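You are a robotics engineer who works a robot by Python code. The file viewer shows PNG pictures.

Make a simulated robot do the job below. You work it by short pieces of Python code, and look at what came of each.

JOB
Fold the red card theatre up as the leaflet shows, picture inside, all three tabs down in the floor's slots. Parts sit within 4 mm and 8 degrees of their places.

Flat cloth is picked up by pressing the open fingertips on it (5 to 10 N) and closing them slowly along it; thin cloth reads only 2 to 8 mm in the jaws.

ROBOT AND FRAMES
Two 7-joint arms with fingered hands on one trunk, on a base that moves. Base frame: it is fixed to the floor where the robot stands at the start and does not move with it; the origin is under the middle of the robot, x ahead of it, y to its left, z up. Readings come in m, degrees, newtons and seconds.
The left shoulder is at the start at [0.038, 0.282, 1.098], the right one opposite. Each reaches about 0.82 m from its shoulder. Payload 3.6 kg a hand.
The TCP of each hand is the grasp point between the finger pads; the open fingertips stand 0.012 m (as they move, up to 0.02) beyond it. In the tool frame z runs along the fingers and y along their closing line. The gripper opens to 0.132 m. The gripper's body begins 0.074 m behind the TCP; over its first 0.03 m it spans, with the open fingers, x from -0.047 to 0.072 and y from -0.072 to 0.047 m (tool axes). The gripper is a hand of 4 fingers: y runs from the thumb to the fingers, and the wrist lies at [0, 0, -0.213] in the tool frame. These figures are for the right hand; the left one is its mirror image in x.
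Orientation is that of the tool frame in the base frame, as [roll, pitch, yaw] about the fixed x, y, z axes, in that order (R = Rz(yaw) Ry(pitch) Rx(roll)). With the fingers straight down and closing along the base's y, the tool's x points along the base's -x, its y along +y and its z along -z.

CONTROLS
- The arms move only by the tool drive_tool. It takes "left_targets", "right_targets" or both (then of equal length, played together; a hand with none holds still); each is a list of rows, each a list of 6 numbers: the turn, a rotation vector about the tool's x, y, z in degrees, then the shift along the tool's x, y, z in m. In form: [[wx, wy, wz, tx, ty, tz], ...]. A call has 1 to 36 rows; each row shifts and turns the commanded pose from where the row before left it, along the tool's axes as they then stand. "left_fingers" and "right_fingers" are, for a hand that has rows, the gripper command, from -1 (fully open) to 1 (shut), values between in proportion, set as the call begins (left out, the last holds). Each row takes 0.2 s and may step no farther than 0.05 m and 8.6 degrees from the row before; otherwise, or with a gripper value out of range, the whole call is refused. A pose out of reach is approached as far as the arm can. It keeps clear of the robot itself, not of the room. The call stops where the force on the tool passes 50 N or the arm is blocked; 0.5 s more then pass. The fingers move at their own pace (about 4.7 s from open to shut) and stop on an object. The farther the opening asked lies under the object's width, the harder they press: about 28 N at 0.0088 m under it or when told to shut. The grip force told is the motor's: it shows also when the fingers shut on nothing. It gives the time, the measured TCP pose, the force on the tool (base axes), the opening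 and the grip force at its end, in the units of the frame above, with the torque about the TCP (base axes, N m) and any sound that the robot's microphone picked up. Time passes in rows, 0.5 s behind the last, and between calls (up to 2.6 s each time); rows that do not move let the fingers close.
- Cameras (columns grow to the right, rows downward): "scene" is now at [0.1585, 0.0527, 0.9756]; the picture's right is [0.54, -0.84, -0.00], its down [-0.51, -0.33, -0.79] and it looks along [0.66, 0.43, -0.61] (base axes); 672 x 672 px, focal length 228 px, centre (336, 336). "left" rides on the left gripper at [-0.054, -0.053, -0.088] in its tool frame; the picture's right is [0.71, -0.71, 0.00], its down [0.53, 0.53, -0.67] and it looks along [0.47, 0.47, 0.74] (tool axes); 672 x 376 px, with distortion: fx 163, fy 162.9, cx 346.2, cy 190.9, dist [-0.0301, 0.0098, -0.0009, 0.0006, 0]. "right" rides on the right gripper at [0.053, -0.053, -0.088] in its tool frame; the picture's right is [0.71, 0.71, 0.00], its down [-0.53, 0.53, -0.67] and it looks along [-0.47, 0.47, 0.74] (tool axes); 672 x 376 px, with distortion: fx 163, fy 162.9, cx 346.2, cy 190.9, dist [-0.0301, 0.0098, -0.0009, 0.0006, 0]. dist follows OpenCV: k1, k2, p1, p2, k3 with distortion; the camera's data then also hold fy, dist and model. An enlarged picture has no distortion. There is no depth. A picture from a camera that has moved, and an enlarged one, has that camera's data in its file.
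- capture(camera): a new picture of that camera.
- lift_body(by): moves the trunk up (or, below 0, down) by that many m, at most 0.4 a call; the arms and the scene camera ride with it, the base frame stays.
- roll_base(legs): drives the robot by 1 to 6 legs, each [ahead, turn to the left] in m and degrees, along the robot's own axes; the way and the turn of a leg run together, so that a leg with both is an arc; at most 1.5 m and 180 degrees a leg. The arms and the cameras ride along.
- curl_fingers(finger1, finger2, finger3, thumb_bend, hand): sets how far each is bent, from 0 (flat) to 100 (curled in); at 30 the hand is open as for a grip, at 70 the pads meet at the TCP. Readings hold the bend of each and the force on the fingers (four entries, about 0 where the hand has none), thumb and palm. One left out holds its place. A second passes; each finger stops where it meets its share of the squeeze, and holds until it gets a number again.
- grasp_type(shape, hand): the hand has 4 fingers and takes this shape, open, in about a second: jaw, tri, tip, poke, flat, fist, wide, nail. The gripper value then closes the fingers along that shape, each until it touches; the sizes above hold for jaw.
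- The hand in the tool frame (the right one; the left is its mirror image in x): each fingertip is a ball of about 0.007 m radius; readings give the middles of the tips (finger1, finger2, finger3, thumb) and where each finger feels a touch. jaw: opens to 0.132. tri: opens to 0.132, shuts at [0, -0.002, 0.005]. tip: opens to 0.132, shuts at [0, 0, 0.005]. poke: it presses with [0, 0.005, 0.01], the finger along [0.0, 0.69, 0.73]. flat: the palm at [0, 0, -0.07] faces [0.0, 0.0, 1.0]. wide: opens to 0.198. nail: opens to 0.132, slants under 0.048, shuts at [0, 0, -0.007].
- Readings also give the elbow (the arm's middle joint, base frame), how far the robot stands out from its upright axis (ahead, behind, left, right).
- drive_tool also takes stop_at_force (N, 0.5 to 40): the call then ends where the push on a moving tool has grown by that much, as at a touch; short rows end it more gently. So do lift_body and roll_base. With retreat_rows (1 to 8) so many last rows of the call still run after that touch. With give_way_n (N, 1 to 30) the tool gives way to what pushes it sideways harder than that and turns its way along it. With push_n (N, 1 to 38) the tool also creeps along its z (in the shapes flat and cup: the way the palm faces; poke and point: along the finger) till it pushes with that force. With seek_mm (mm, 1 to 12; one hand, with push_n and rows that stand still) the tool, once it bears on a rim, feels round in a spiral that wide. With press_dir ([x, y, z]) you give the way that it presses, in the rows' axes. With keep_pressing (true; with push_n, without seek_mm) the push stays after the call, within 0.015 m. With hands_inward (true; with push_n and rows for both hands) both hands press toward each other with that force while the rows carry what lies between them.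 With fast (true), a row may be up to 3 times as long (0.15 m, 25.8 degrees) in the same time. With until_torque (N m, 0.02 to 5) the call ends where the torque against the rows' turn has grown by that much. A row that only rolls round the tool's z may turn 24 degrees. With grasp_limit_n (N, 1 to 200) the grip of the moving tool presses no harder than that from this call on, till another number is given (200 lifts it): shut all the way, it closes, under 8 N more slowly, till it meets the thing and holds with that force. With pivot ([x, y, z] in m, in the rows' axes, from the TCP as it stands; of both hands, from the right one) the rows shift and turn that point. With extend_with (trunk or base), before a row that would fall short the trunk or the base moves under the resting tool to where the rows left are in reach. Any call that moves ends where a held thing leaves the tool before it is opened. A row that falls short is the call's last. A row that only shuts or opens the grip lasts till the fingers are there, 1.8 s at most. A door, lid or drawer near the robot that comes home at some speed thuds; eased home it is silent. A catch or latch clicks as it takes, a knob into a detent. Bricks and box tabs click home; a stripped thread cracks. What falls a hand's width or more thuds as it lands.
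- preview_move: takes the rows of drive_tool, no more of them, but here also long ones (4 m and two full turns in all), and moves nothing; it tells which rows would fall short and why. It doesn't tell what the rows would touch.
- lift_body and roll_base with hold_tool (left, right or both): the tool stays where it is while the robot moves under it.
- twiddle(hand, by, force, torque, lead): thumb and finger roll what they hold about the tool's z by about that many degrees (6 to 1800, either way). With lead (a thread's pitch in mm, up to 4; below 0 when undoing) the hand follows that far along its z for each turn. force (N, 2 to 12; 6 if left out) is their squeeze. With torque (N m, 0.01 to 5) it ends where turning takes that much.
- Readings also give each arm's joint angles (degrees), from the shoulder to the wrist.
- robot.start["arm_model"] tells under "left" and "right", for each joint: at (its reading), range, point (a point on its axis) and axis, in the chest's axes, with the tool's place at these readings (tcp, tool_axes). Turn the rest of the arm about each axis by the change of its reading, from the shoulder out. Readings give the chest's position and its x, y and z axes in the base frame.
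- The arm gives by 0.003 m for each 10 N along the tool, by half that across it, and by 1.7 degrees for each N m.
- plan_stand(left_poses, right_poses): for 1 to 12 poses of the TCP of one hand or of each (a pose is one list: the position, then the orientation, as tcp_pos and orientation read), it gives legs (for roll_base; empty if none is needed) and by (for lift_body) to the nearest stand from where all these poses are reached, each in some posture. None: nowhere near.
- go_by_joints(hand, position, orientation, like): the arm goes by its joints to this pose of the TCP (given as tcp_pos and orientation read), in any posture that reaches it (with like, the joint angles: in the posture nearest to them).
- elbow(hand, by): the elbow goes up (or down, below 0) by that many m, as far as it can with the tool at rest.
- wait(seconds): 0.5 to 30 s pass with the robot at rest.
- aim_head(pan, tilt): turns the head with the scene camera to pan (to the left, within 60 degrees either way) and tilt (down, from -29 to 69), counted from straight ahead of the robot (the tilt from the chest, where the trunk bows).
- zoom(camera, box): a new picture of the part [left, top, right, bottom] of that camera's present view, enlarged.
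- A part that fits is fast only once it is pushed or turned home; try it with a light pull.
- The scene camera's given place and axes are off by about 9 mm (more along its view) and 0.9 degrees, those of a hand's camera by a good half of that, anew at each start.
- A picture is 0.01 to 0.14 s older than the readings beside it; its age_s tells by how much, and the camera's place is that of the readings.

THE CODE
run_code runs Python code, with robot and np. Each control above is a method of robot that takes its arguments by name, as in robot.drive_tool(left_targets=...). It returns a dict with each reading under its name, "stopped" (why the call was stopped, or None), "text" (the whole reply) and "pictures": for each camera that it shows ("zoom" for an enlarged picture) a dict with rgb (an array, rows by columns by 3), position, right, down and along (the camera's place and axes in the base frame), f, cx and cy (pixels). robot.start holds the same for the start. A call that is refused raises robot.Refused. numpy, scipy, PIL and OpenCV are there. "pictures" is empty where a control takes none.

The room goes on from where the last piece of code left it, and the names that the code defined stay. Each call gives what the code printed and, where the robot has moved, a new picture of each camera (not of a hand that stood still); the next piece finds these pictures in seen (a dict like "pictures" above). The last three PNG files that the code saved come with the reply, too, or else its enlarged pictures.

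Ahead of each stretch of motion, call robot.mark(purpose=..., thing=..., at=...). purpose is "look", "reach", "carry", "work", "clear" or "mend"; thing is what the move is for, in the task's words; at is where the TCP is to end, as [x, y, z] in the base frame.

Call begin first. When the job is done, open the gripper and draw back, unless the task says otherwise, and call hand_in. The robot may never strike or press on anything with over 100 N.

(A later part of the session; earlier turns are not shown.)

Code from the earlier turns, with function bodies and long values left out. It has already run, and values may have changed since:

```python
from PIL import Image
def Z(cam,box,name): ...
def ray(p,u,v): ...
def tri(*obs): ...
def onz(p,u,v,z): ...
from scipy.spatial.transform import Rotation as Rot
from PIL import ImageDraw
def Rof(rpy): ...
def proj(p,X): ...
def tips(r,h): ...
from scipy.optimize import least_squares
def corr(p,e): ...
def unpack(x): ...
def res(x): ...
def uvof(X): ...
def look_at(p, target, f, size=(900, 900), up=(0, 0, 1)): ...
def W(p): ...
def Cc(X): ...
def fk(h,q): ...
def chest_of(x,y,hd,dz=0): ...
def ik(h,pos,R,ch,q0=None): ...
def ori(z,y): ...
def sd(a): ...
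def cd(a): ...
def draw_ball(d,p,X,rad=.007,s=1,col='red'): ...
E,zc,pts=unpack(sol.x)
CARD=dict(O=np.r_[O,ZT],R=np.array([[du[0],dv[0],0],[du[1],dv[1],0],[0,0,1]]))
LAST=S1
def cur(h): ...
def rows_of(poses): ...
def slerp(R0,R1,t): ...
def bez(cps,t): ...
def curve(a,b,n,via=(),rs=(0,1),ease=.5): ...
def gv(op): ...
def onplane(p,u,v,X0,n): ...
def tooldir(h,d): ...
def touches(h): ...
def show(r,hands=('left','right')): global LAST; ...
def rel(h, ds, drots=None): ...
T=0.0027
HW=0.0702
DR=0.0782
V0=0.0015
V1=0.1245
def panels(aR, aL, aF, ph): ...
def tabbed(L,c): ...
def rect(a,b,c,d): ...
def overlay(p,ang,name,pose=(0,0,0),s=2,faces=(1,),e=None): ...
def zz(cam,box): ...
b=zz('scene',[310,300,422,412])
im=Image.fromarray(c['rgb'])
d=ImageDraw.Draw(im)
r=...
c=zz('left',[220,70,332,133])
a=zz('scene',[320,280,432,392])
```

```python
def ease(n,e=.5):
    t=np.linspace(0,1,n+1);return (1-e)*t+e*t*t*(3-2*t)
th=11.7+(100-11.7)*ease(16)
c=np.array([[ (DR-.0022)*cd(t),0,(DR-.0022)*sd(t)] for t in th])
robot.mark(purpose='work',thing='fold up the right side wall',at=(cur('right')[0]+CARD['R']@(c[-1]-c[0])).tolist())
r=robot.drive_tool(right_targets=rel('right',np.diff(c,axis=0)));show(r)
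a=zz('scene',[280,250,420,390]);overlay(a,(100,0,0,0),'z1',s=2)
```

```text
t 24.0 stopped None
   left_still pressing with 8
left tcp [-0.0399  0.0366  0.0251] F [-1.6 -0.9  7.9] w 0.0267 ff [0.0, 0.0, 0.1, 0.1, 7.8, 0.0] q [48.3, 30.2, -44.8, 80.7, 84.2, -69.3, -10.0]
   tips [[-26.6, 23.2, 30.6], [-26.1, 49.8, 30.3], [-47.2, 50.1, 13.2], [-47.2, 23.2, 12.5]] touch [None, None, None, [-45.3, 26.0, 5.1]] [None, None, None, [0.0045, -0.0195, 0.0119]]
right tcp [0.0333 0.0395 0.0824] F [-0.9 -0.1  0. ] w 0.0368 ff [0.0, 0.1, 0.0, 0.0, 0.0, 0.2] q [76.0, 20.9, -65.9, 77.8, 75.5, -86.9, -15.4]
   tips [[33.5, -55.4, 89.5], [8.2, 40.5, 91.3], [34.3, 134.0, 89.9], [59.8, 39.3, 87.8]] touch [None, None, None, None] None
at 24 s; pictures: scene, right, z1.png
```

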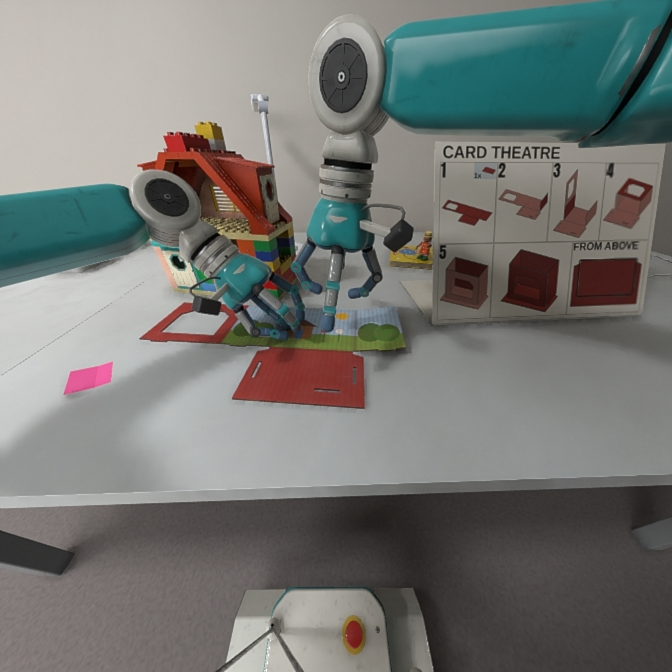

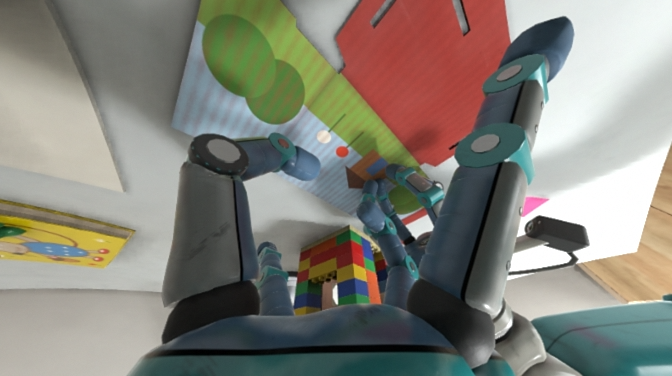

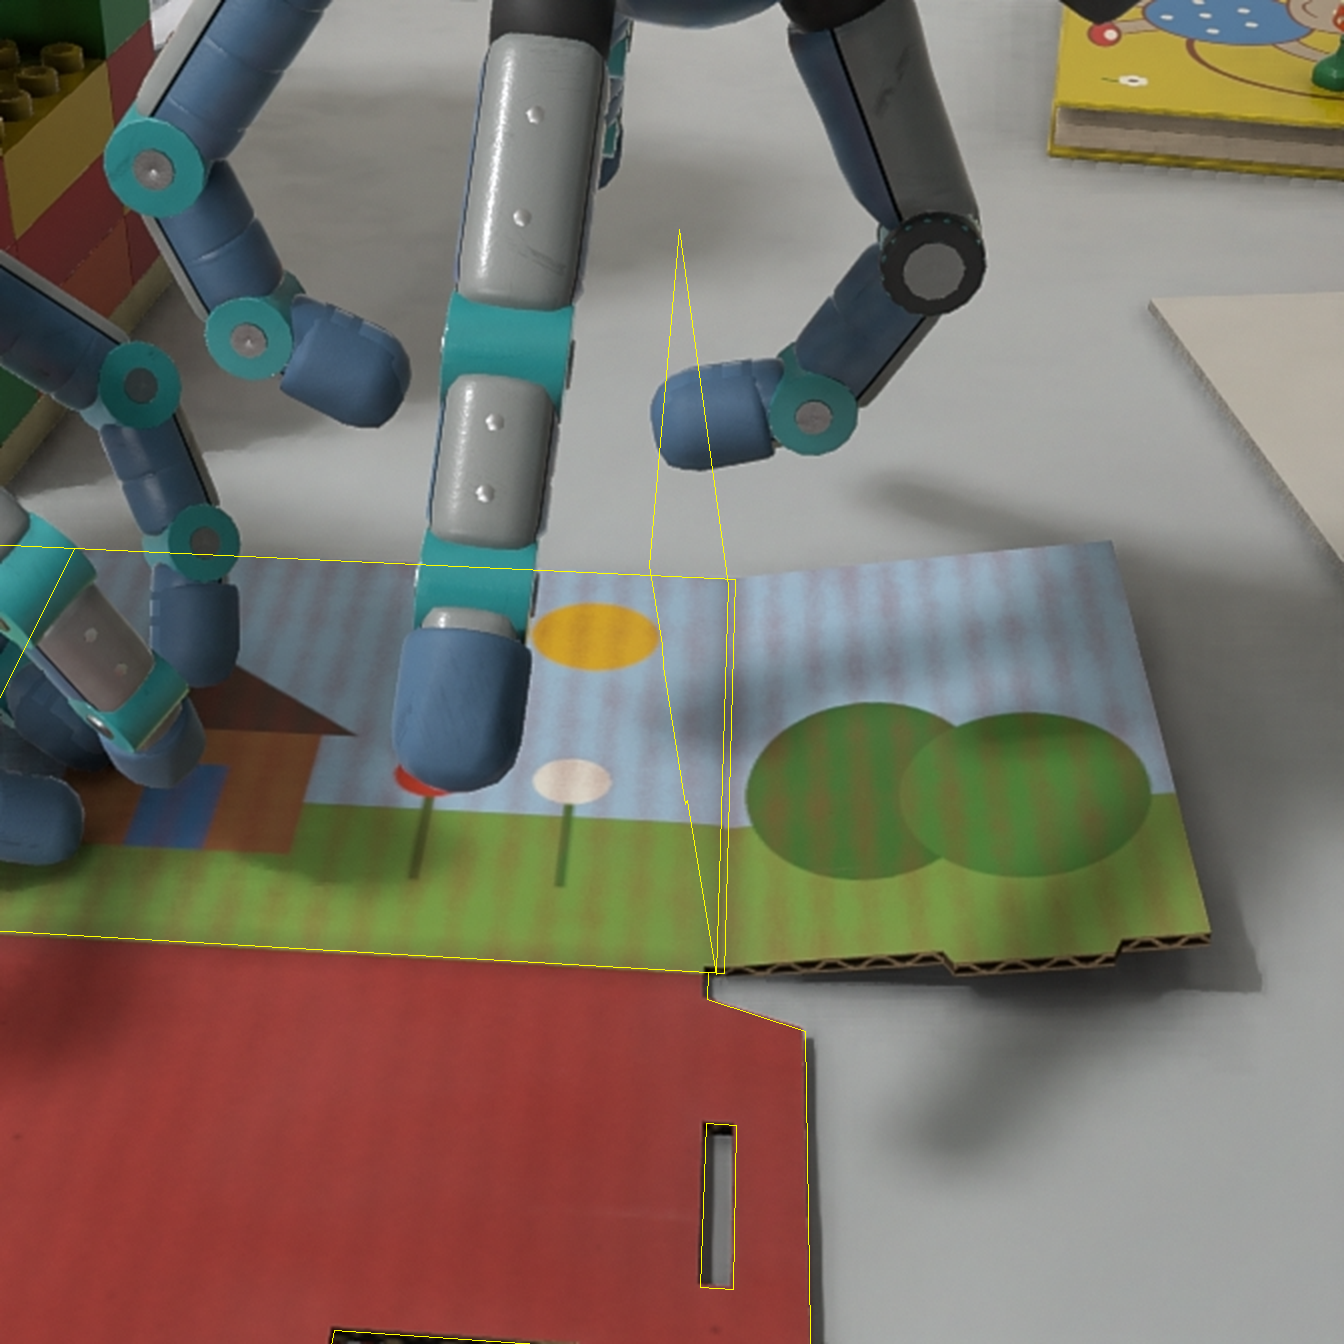

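```python
def fitang(p,items,ang0,free,s=2,pose0=(0,0,0,0),fp=()):
    def f(x):
        ang=list(ang0);pose=list(pose0)
        for i,k in enumerate(free): ang[k]=x[i]
        for i,k in enumerate(fp): pose[k]=x[len(free)+i]
        pn=panels(*ang);Rz=Rot.from_euler('z',pose[2],degrees=True).as_matrix();t=np.array([pose[0],pose[1],pose[3]])
        return np.concatenate([s*proj(p,W(t+Rz@pn[k](*q)))[0]-np.array(uv) for k,q,uv in items])
    so=least_squares(f,[ang0[k] for k in free]+[pose0[k] for k in fp],x_scale='jac')
    return so.x,so.fun.round(1)
print(fitang(a,[('R',(DR,V0,1),(1211,933)),('R',(DR,V1,1),(1112,541))],(7,0,0,0),[0]))
TH=np.array(LAST['right_fingertips'][3])
def by_tip(X,R,off): return (W(X)-R@off,R)
R12=ori((-sd(12),0,-cd(12)),(-1,0,0))
goal=by_tip((.162,.042,.0085),R12,TH)
robot.mark(purpose='mend',thing='raised edge of the right side wall',at=goal[0].tolist())
pr=curve(cur('right'),goal,10,via=[W((.14,.042,.075))])
r=robot.drive_tool(right_targets=rows_of(pr));show(r)
c=zz('left',[200,70,312,133]);Image.fromarray(c['rgb']).save('z2.png')
a=zz('scene',[330,280,442,392]);overlay(a,(7.5,0,0,0),'z1',s=1)
```

```text
(array([9.7147]), array([ 5.8,  0. ,  7.7, -0.3]))
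t 26.4 stopped None
   left_still pressing with 8
left tcp [-0.0399  0.0368  0.0254] F [-1.6 -1.3  8.2] w 0.0267 ff [0.1, 0.0, 0.0, 0.0, 7.6, 0.0] q [48.3, 30.2, -44.8, 80.6, 84.2, -69.3, -10.0]
   tips [[-26.6, 23.4, 30.9], [-26.1, 50.0, 30.6], [-47.5, 50.8, 13.3], [-47.2, 23.4, 12.8]] touch [None, None, None, [-44.3, 25.0, 4.1]] [None, None, None, [0.0037, -0.0204, 0.0135]]
right tcp [0.1352 0.0394 0.0043] F [1.4 0.6 2.9] w 0.0369 ff [0.0, 0.0, 0.0, 0.0, 2.4, 0.0] q [61.1, 37.1, -65.7, 89.6, 72.8, -74.5, -23.9]
   tips [[137.1, -55.4, 11.2], [111.4, 40.3, 16.2], [136.3, 134.0, 11.7], [162.2, 39.5, 6.4]] touch [None, None, None, [162.1, 38.8, -0.4]] [None, None, None, [0.0007, -0.0272, -0.001]]
at 26 s; pictures: scene, right, z2.png, z1.png
```

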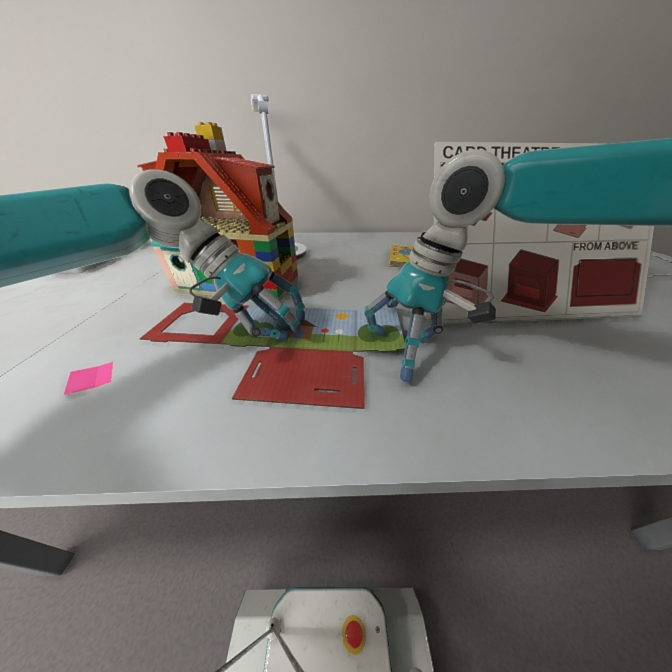

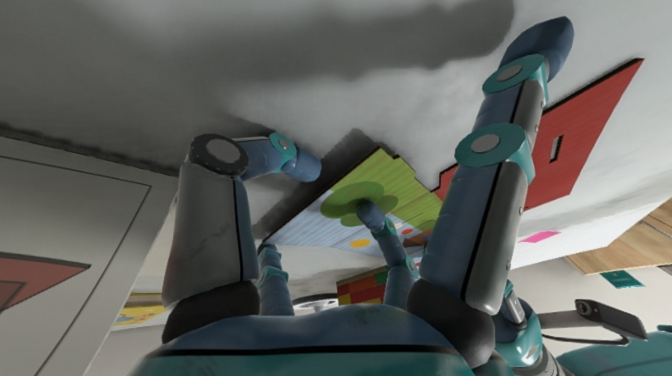

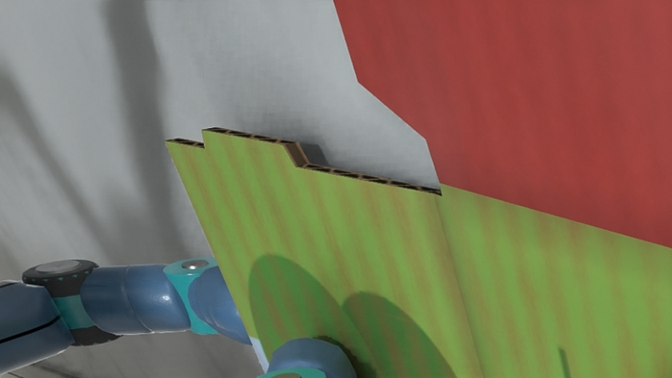

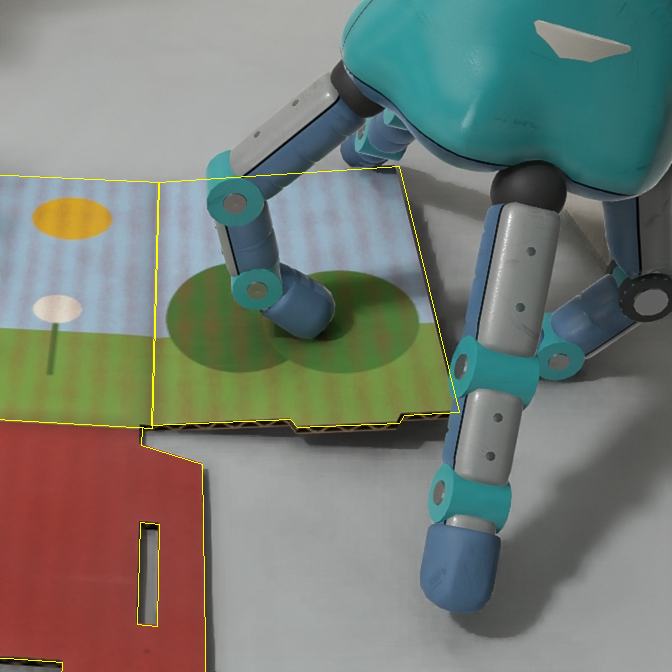

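```python
def ballR(t,d=.069): return np.array([HW-.0015+d*cd(t)+.00835*sd(t),0,T/2+d*sd(t)-.00835*cd(t)])
b0=Cc(tips(LAST,'right'))[3];b0[2]=.0060
vv=np.array([0,.052,0])
path=[b0,np.array([.158,.042,.0078]),np.array([.152,.046,.0078]),np.array([.146,.050,.0080]),ballR(13.5,.071)+vv,ballR(17)+vv,ballR(22)+vv,ballR(28)+vv,ballR(35)+vv]
robot.mark(purpose='work',thing='fold up the right side wall',at=by_tip(ballR(103)+vv,R12,TH)[0].tolist())
r=robot.drive_tool(right_targets=rel('right',np.diff(path,axis=0)));show(r)
a=zz('scene',[300,260,430,390]);overlay(a,(35,0,0,0),'z1',s=1)
```

```text
t 28.5 stopped None
   left_still pressing with 8
left tcp [-0.0398  0.0368  0.0254] F [-1.8 -0.5  7.5] w 0.0275 ff [0.0, 0.0, 0.1, 0.0, 8.1, 0.1] q [48.3, 30.2, -44.8, 80.6, 84.3, -69.3, -10.0]
   tips [[-26.4, 23.5, 30.9], [-26.0, 50.1, 30.6], [-47.3, 50.8, 13.3], [-47.0, 23.5, 12.8]] touch [None, None, None, [-44.5, 25.7, 5.1]] [None, None, None, [0.0039, -0.0196, 0.0125]]
right tcp [0.1033 0.053  0.0322] F [ 1.2  0.7 -1.4] w 0.0381 ff [0.2, 0.0, 0.0, 0.0, 1.6, 0.0] q [65.4, 32.6, -64.5, 84.9, 74.4, -77.2, -23.5]
   tips [[105.2, -41.8, 39.3], [79.4, 53.8, 44.1], [104.3, 147.6, 39.4], [130.4, 53.3, 33.1]] touch [None, None, None, [127.6, 52.7, 37.1]] [None, None, None, [0.0003, -0.0228, -0.0099]]
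at 28 s; pictures: scene, right, z1.png
```

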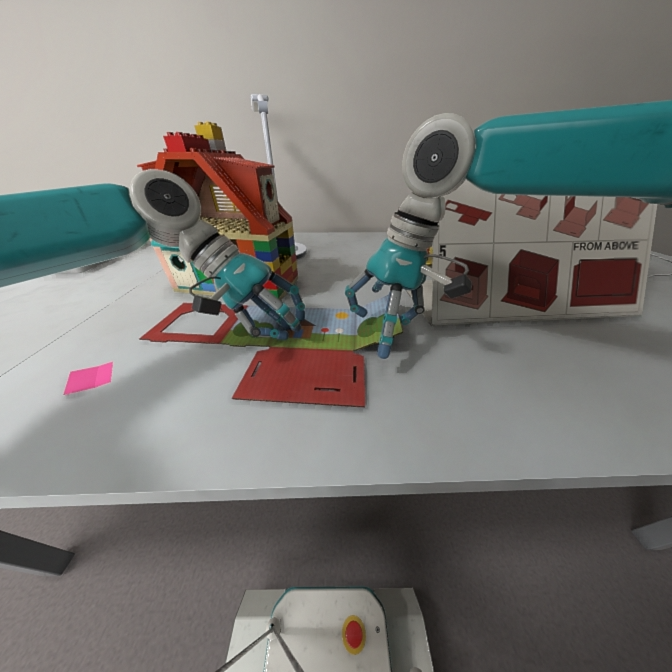

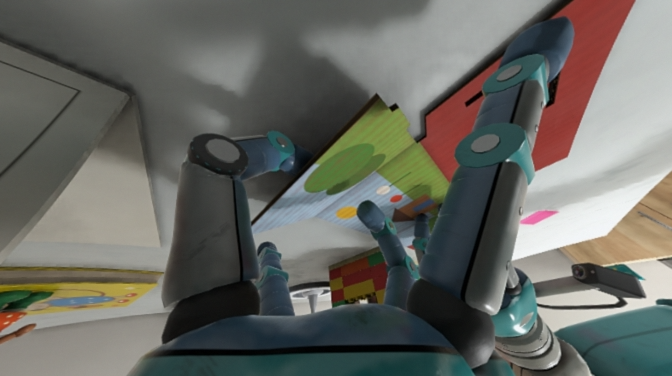

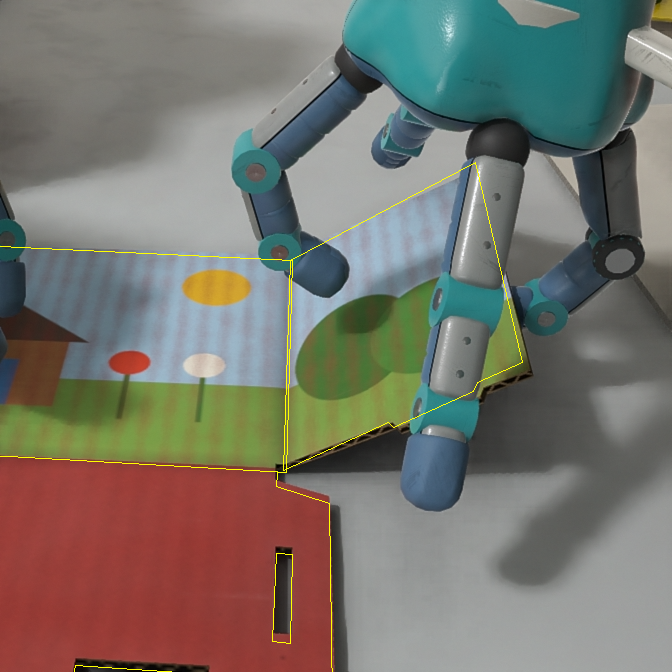

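```python
s_=ease(12);path=[ballR(35+70*s,.069-.009*s) for s in s_]
r=robot.drive_tool(right_targets=rel('right',np.diff(path,axis=0)));show(r)
a=zz('scene',[280,270,420,410]);overlay(a,(105,0,0,0),'z1',s=2,faces=(1,-1))
```

```text
t 31.3 stopped None
   left_still pressing with 8
left tcp [-0.0398  0.0366  0.0251] F [-2.9  0.9  7.5] w 0.0269 ff [0.0, 0.1, 0.1, 0.1, 7.5, 0.0] q [48.3, 30.2, -44.9, 80.8, 84.1, -69.2, -9.9]
   tips [[-26.4, 23.3, 30.6], [-26.0, 49.8, 30.3], [-47.4, 50.6, 13.0], [-47.0, 23.3, 12.5]] touch [None, None, None, [-44.4, 25.2, 4.9]] [None, None, None, [0.0036, -0.0198, 0.0125]]
right tcp [0.034  0.0531 0.0598] F [1.5 1.3 0. ] w 0.0373 ff [0.1, 0.0, 0.1, 0.0, 1.4, 0.1] q [71.6, 22.5, -64.1, 76.7, 74.6, -79.8, -20.5]
   tips [[35.9, -41.7, 66.9], [10.2, 54.0, 71.7], [35.1, 147.7, 67.0], [59.9, 53.4, 61.3]] touch [None, None, None, [55.6, 50.3, 55.3]] [None, None, None, [0.0028, -0.022, -0.0001]]
at 31 s; pictures: scene, right, z1.png
```

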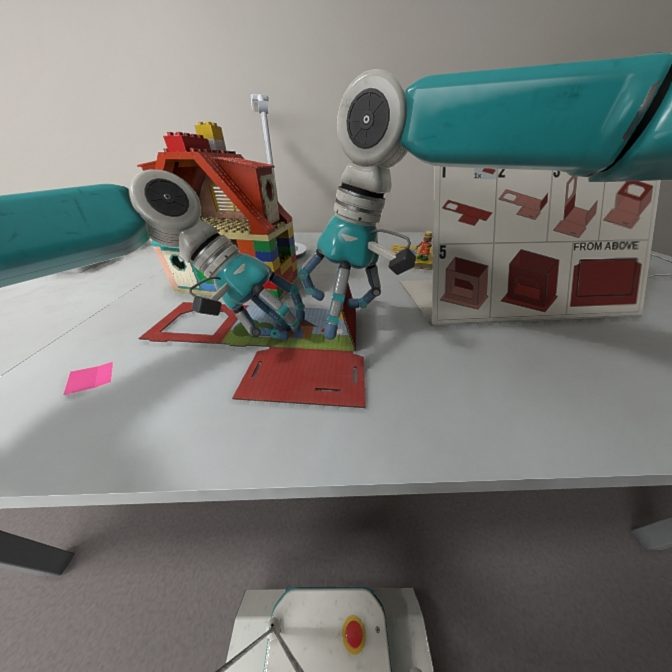

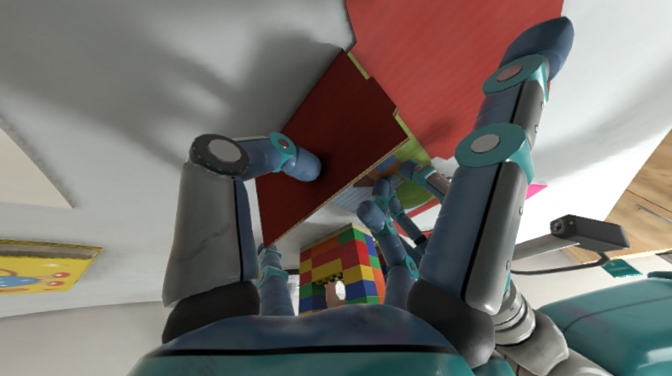

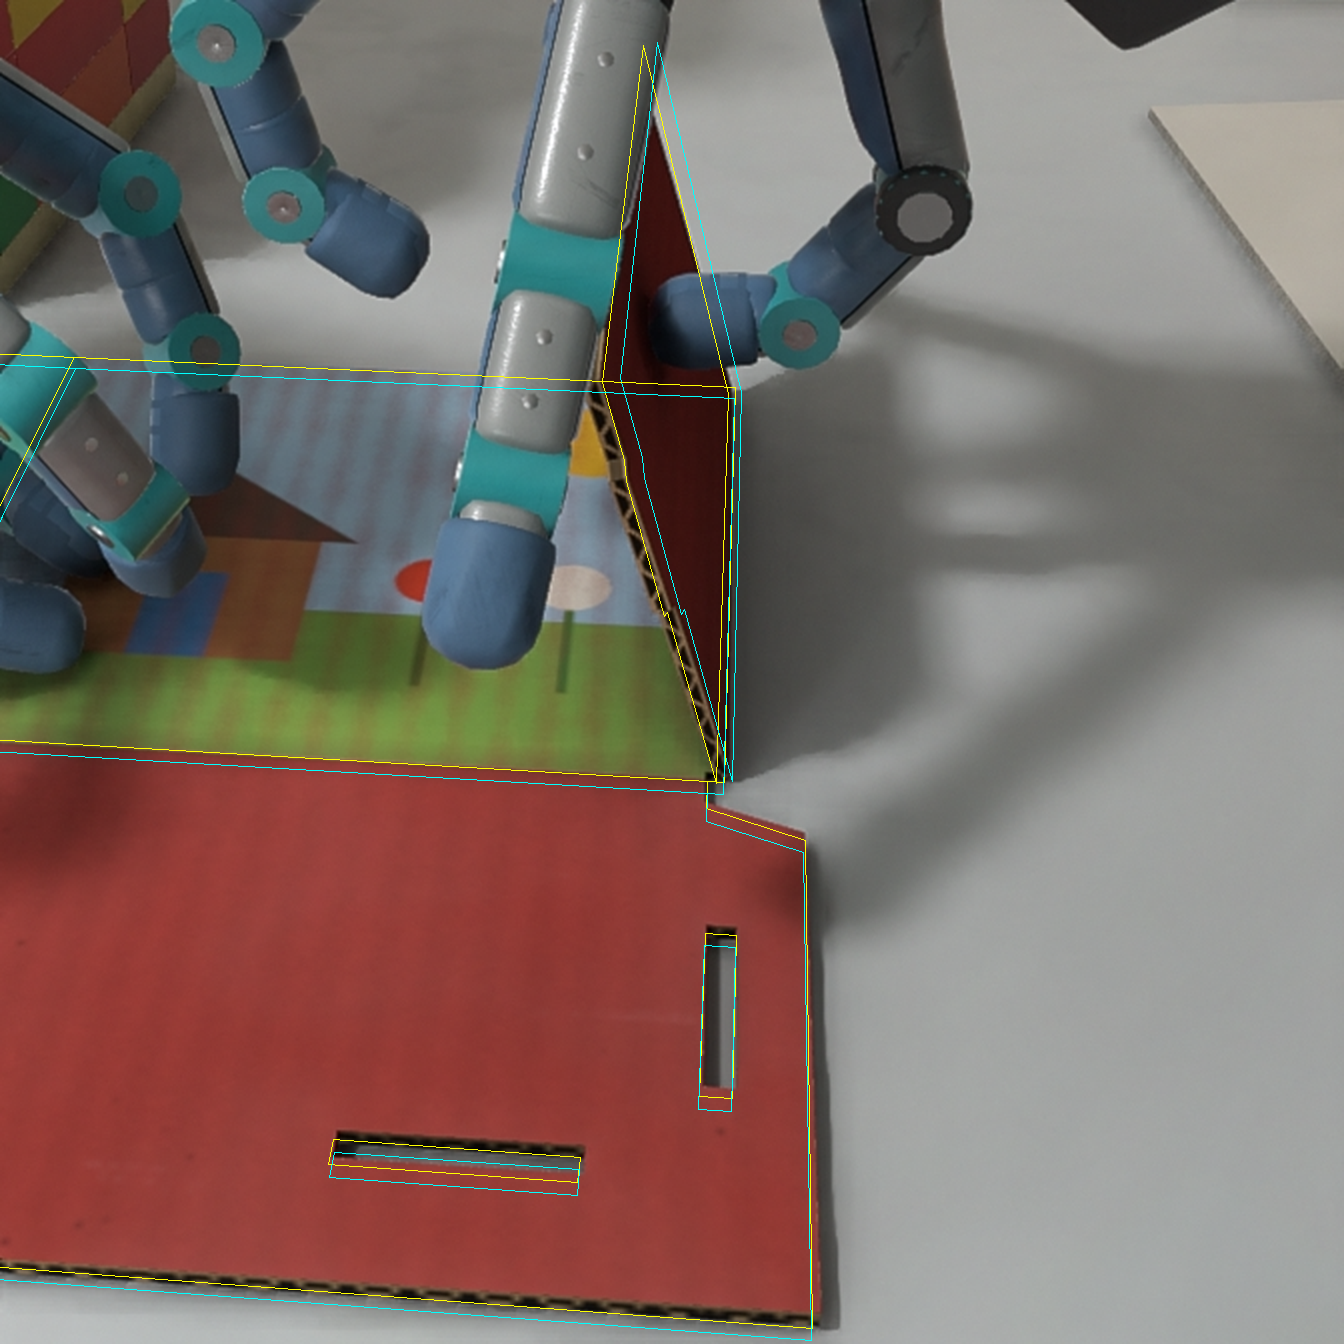

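```python
pk1=zz('scene',[320,300,376,356]);Image.fromarray(pk1['rgb']).resize((1344,1344),Image.LANCZOS).save('z1.png')
robot.mark(purpose='work',thing='let the right side wall spring back',at=by_tip(ballR(78,.063)+vv,R12,TH)[0].tolist())
path=[ballR(105-27*s,.060+.003*s) for s in ease(5)]
r=robot.drive_tool(right_targets=rel('right',np.diff(path,axis=0)));show(r)
a=zz('scene',[280,270,420,410]);overlay(a,(80,0,0,0),'z2',s=2,faces=(1,))
```

```text
t 32.9 stopped None
   left_still pressing with 8
left tcp [-0.0397  0.0368  0.0253] F [-1.7  0.7  9. ] w 0.0267 ff [0.1, 0.0, 0.0, 0.0, 7.9, 0.0] q [48.3, 30.2, -44.9, 80.8, 84.1, -69.2, -9.9]
   tips [[-26.3, 23.4, 30.8], [-25.9, 50.0, 30.5], [-47.3, 50.8, 13.2], [-46.9, 23.4, 12.7]] touch [None, None, None, [-44.1, 25.8, 4.8]] [None, None, None, [0.0039, -0.0195, 0.0128]]
right tcp [0.0626 0.0531 0.0589] F [-0.  -0.7  0. ] w 0.0376 ff [0.0, 0.0, 0.1, 0.0, 0.7, 0.1] q [69.5, 27.3, -63.4, 81.6, 74.9, -80.2, -20.9]
   tips [[64.5, -41.7, 66.0], [38.7, 53.9, 70.8], [63.6, 147.7, 66.1], [88.5, 53.4, 60.4]] touch [None, None, None, [82.8, 52.8, 61.7]] [None, None, None, [0.0003, -0.0192, -0.007]]
at 33 s; pictures: scene, right, z1.png, z2.png
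```

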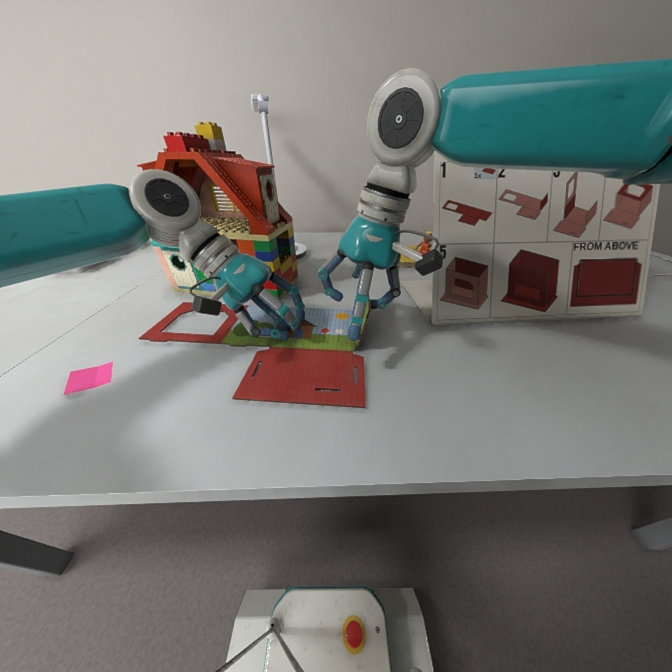

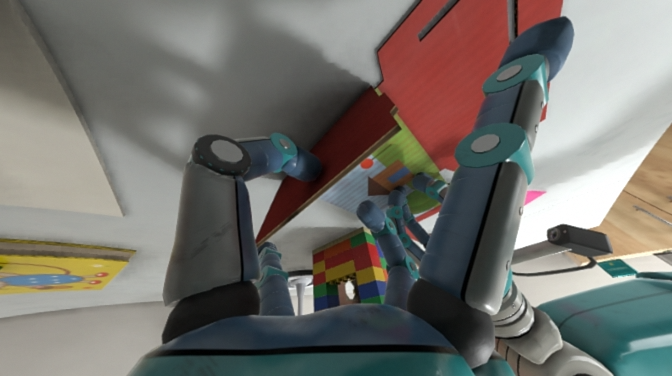

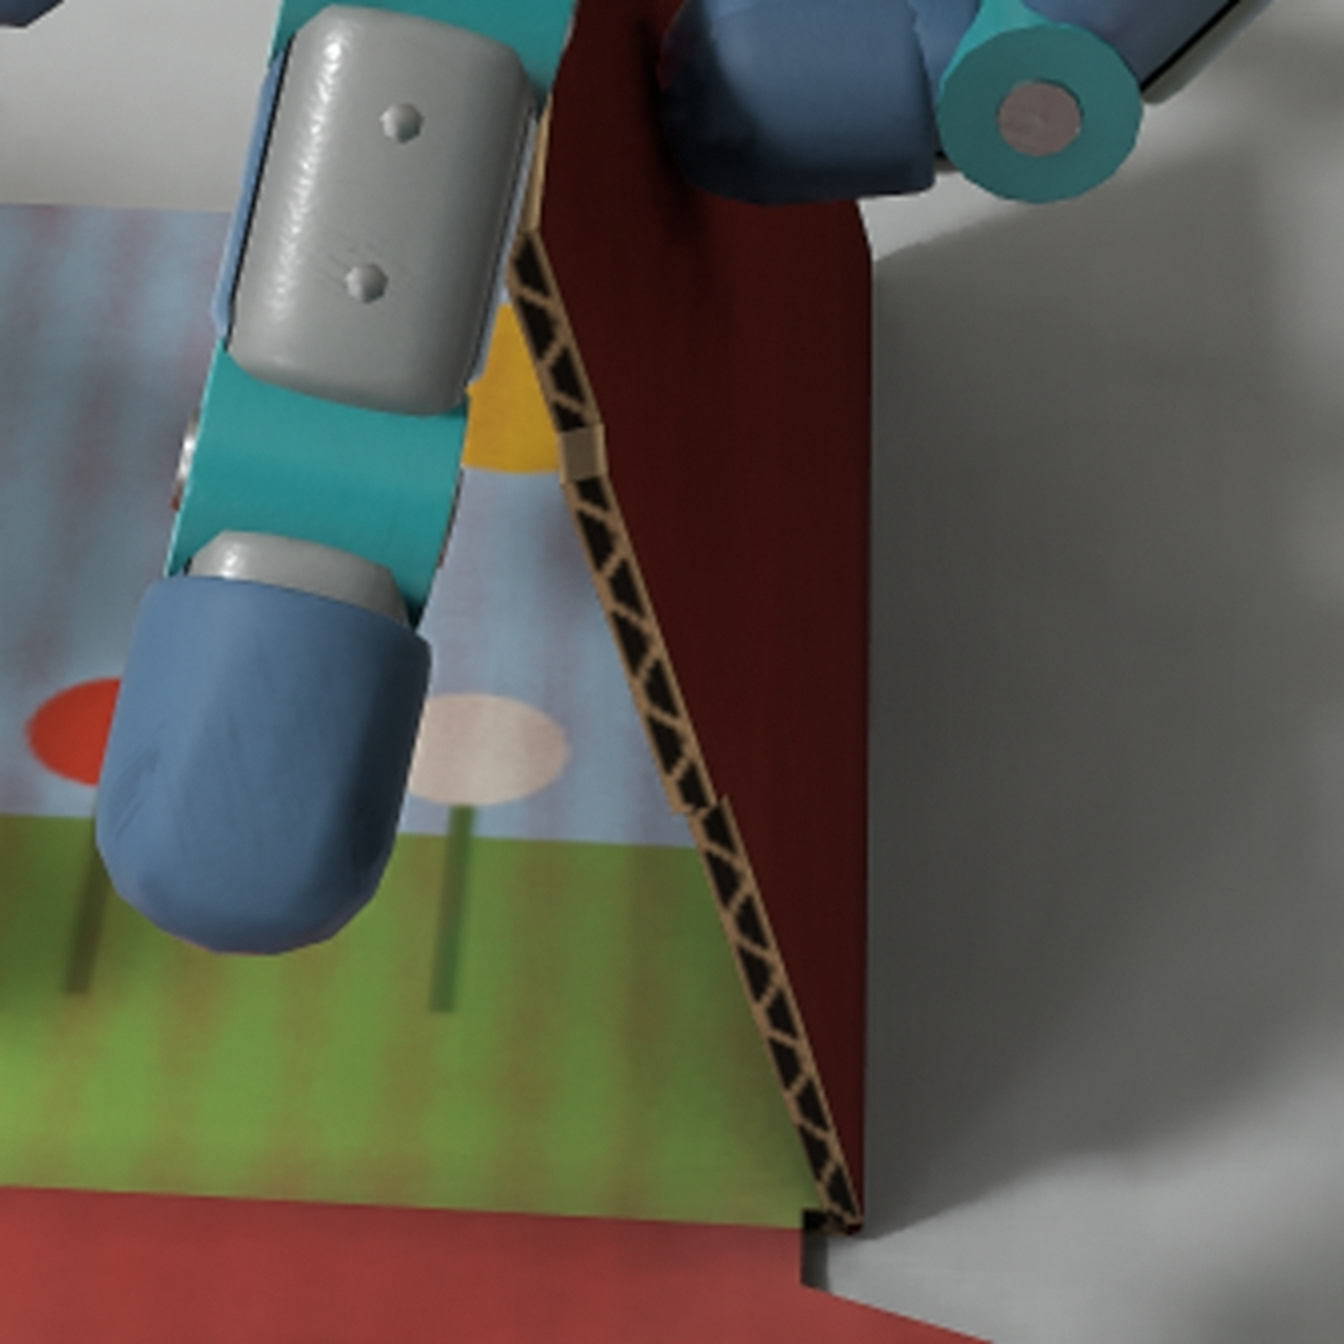

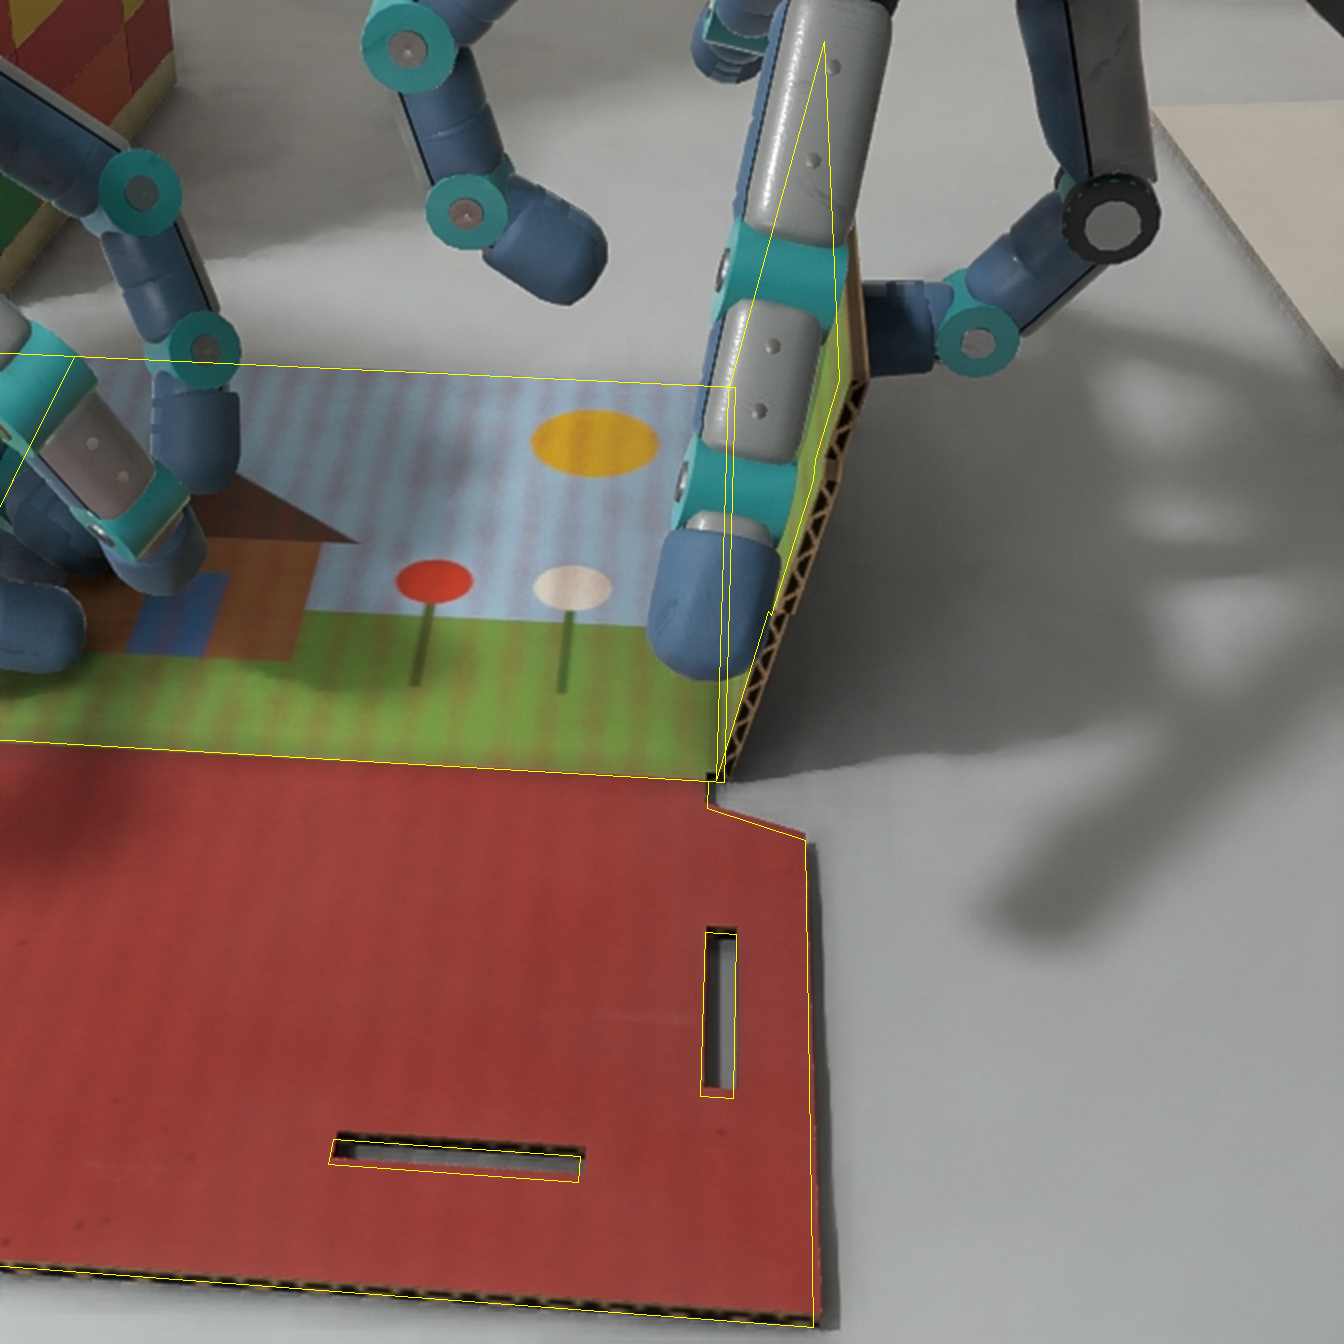

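```python
print(robot.capture(camera='scene').keys())
path=[ballR(78-26*s,.063+.003*s) for s in ease(5)]
r=robot.drive_tool(right_targets=rel('right',np.diff(path,axis=0)));show(r)
a=zz('scene',[300,270,440,410]);overlay(a,(55,0,0,0),'z2',s=2,faces=(1,))
```

```text
dict_keys(['stopped', 'text', 'taken', 'pictures'])
t 34.3 stopped None
   left_still pressing with 8
left tcp [-0.0401  0.0351  0.0239] F [-2.4  0.5  7.4] w 0.0279 ff [0.1, 0.0, 0.1, 0.1, 7.6, 0.0] q [48.2, 30.1, -44.9, 80.6, 84.1, -69.1, -10.1]
   tips [[-26.8, 21.7, 29.4], [-26.3, 48.3, 29.1], [-47.7, 49.1, 11.8], [-47.3, 21.7, 11.2]] touch [None, None, None, [-45.0, 24.2, 3.7]] [None, None, None, [0.0041, -0.0196, 0.0123]]
right tcp [0.0883 0.0528 0.0452] F [ 1.1 -0.9  0.4] w 0.038 ff [0.0, 0.1, 0.1, 0.0, 0.0, 0.1] q [67.6, 31.1, -64.7, 84.3, 75.3, -78.2, -22.1]
   tips [[90.2, -42.0, 52.3], [64.5, 53.7, 57.1], [89.4, 147.4, 52.4], [115.4, 53.6, 46.6]] touch [None, None, None, None] None
at 34 s; pictures: scene, right, z2.png
```

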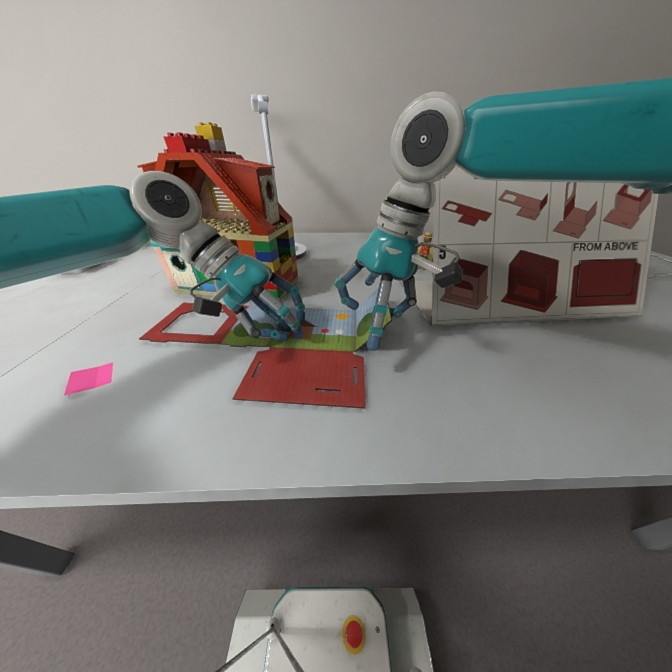

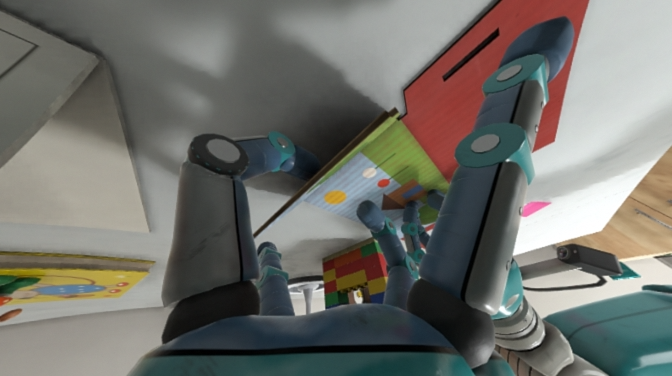

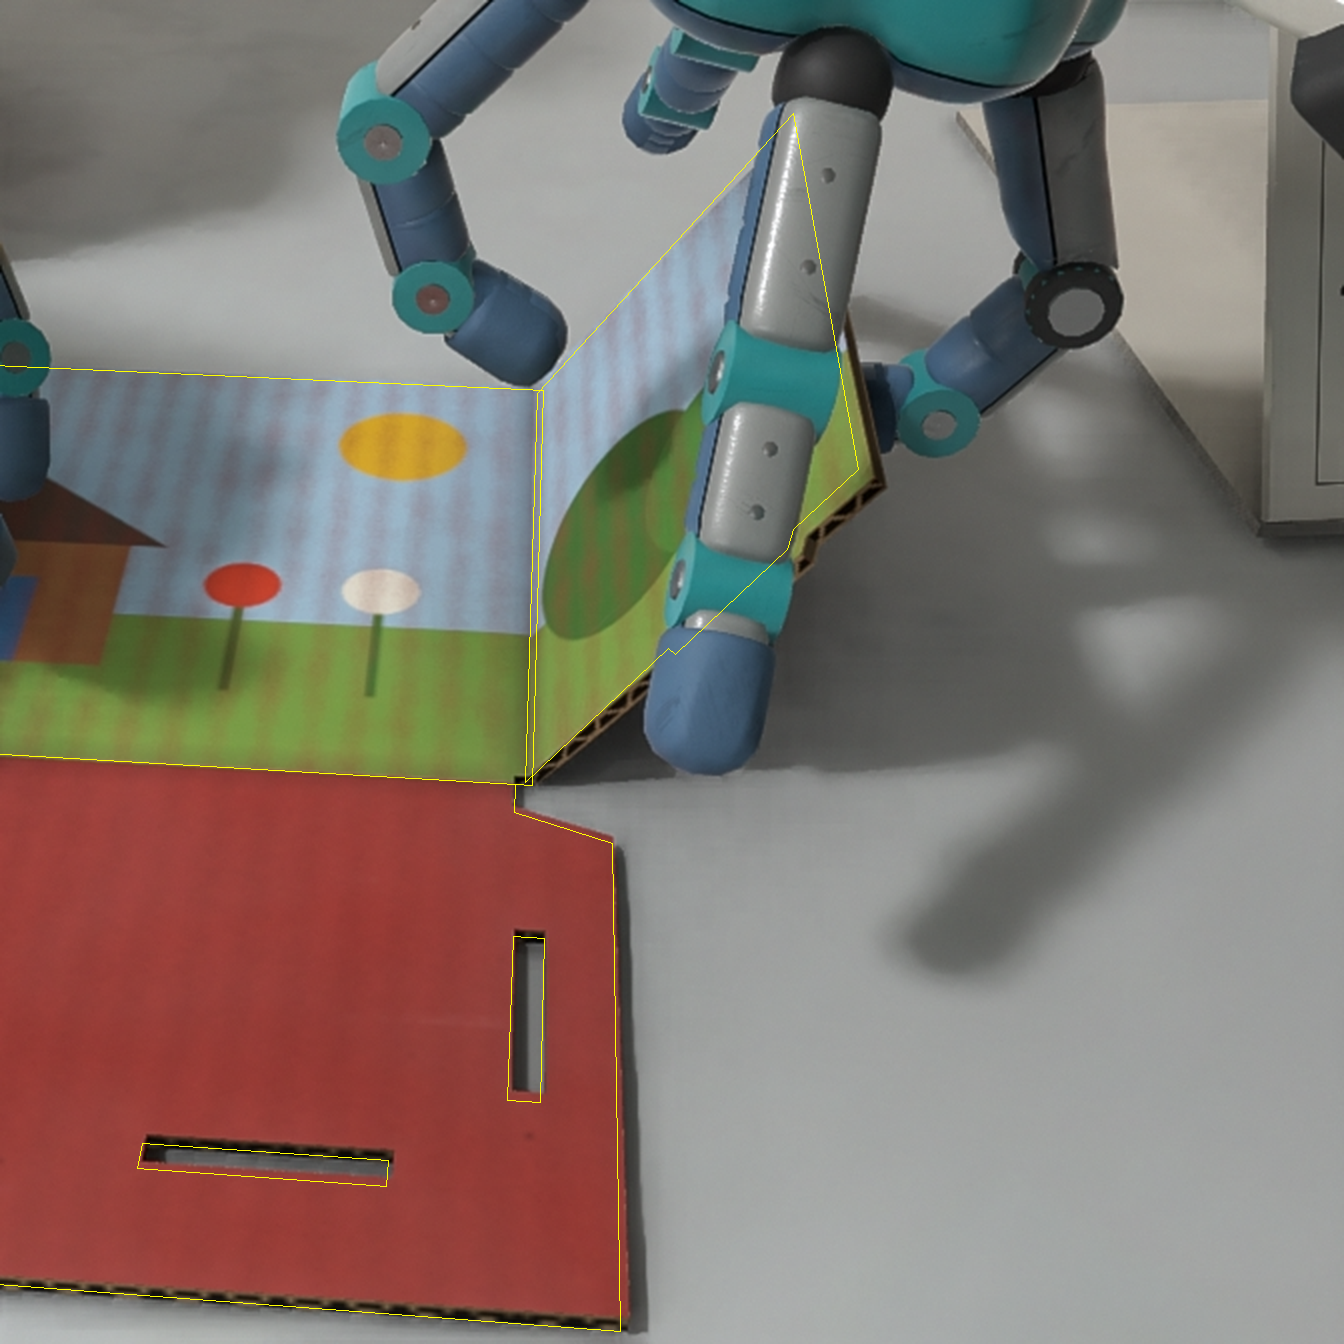

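```python
path=[ballR(52-14*s,.066+.001*s) for s in ease(3)]
r=robot.drive_tool(right_targets=rel('right',np.diff(path,axis=0)));show(r)
a=zz('scene',[300,270,440,410]);overlay(a,(45,0,0,0),'z2',s=2,faces=(1,),pose=(0,.0005,.6))
c=zz('right',[250,90,420,220]);Image.fromarray(c['rgb']).save('z1.png')
```

```text
t 35.4 stopped None
   left_still pressing with 8
left tcp [-0.0403  0.0359  0.0244] F [-2.9 -0.5  8.8] w 0.0254 ff [0.0, 0.0, 0.0, 0.1, 9.3, 0.0] q [48.2, 30.2, -44.9, 80.7, 84.2, -69.2, -10.0]
   tips [[-27.0, 22.5, 29.9], [-26.5, 49.1, 29.6], [-47.9, 49.9, 12.3], [-47.6, 22.5, 11.8]] touch [None, None, None, [-45.3, 24.6, 3.5]] [None, None, None, [0.0042, -0.0201, 0.0128]]
right tcp [0.1001 0.0518 0.0333] F [ 0.2  0.5 -0.6] w 0.038 ff [0.1, 0.1, 0.1, 0.0, 0.0, 0.0] q [65.9, 32.3, -65.0, 84.9, 74.7, -77.1, -22.9]
   tips [[102.0, -43.0, 40.4], [76.2, 52.7, 45.2], [101.1, 146.4, 40.5], [127.1, 52.6, 34.7]] touch [None, None, None, None] None
at 35 s; pictures: scene, right, z2.png, z1.png
```

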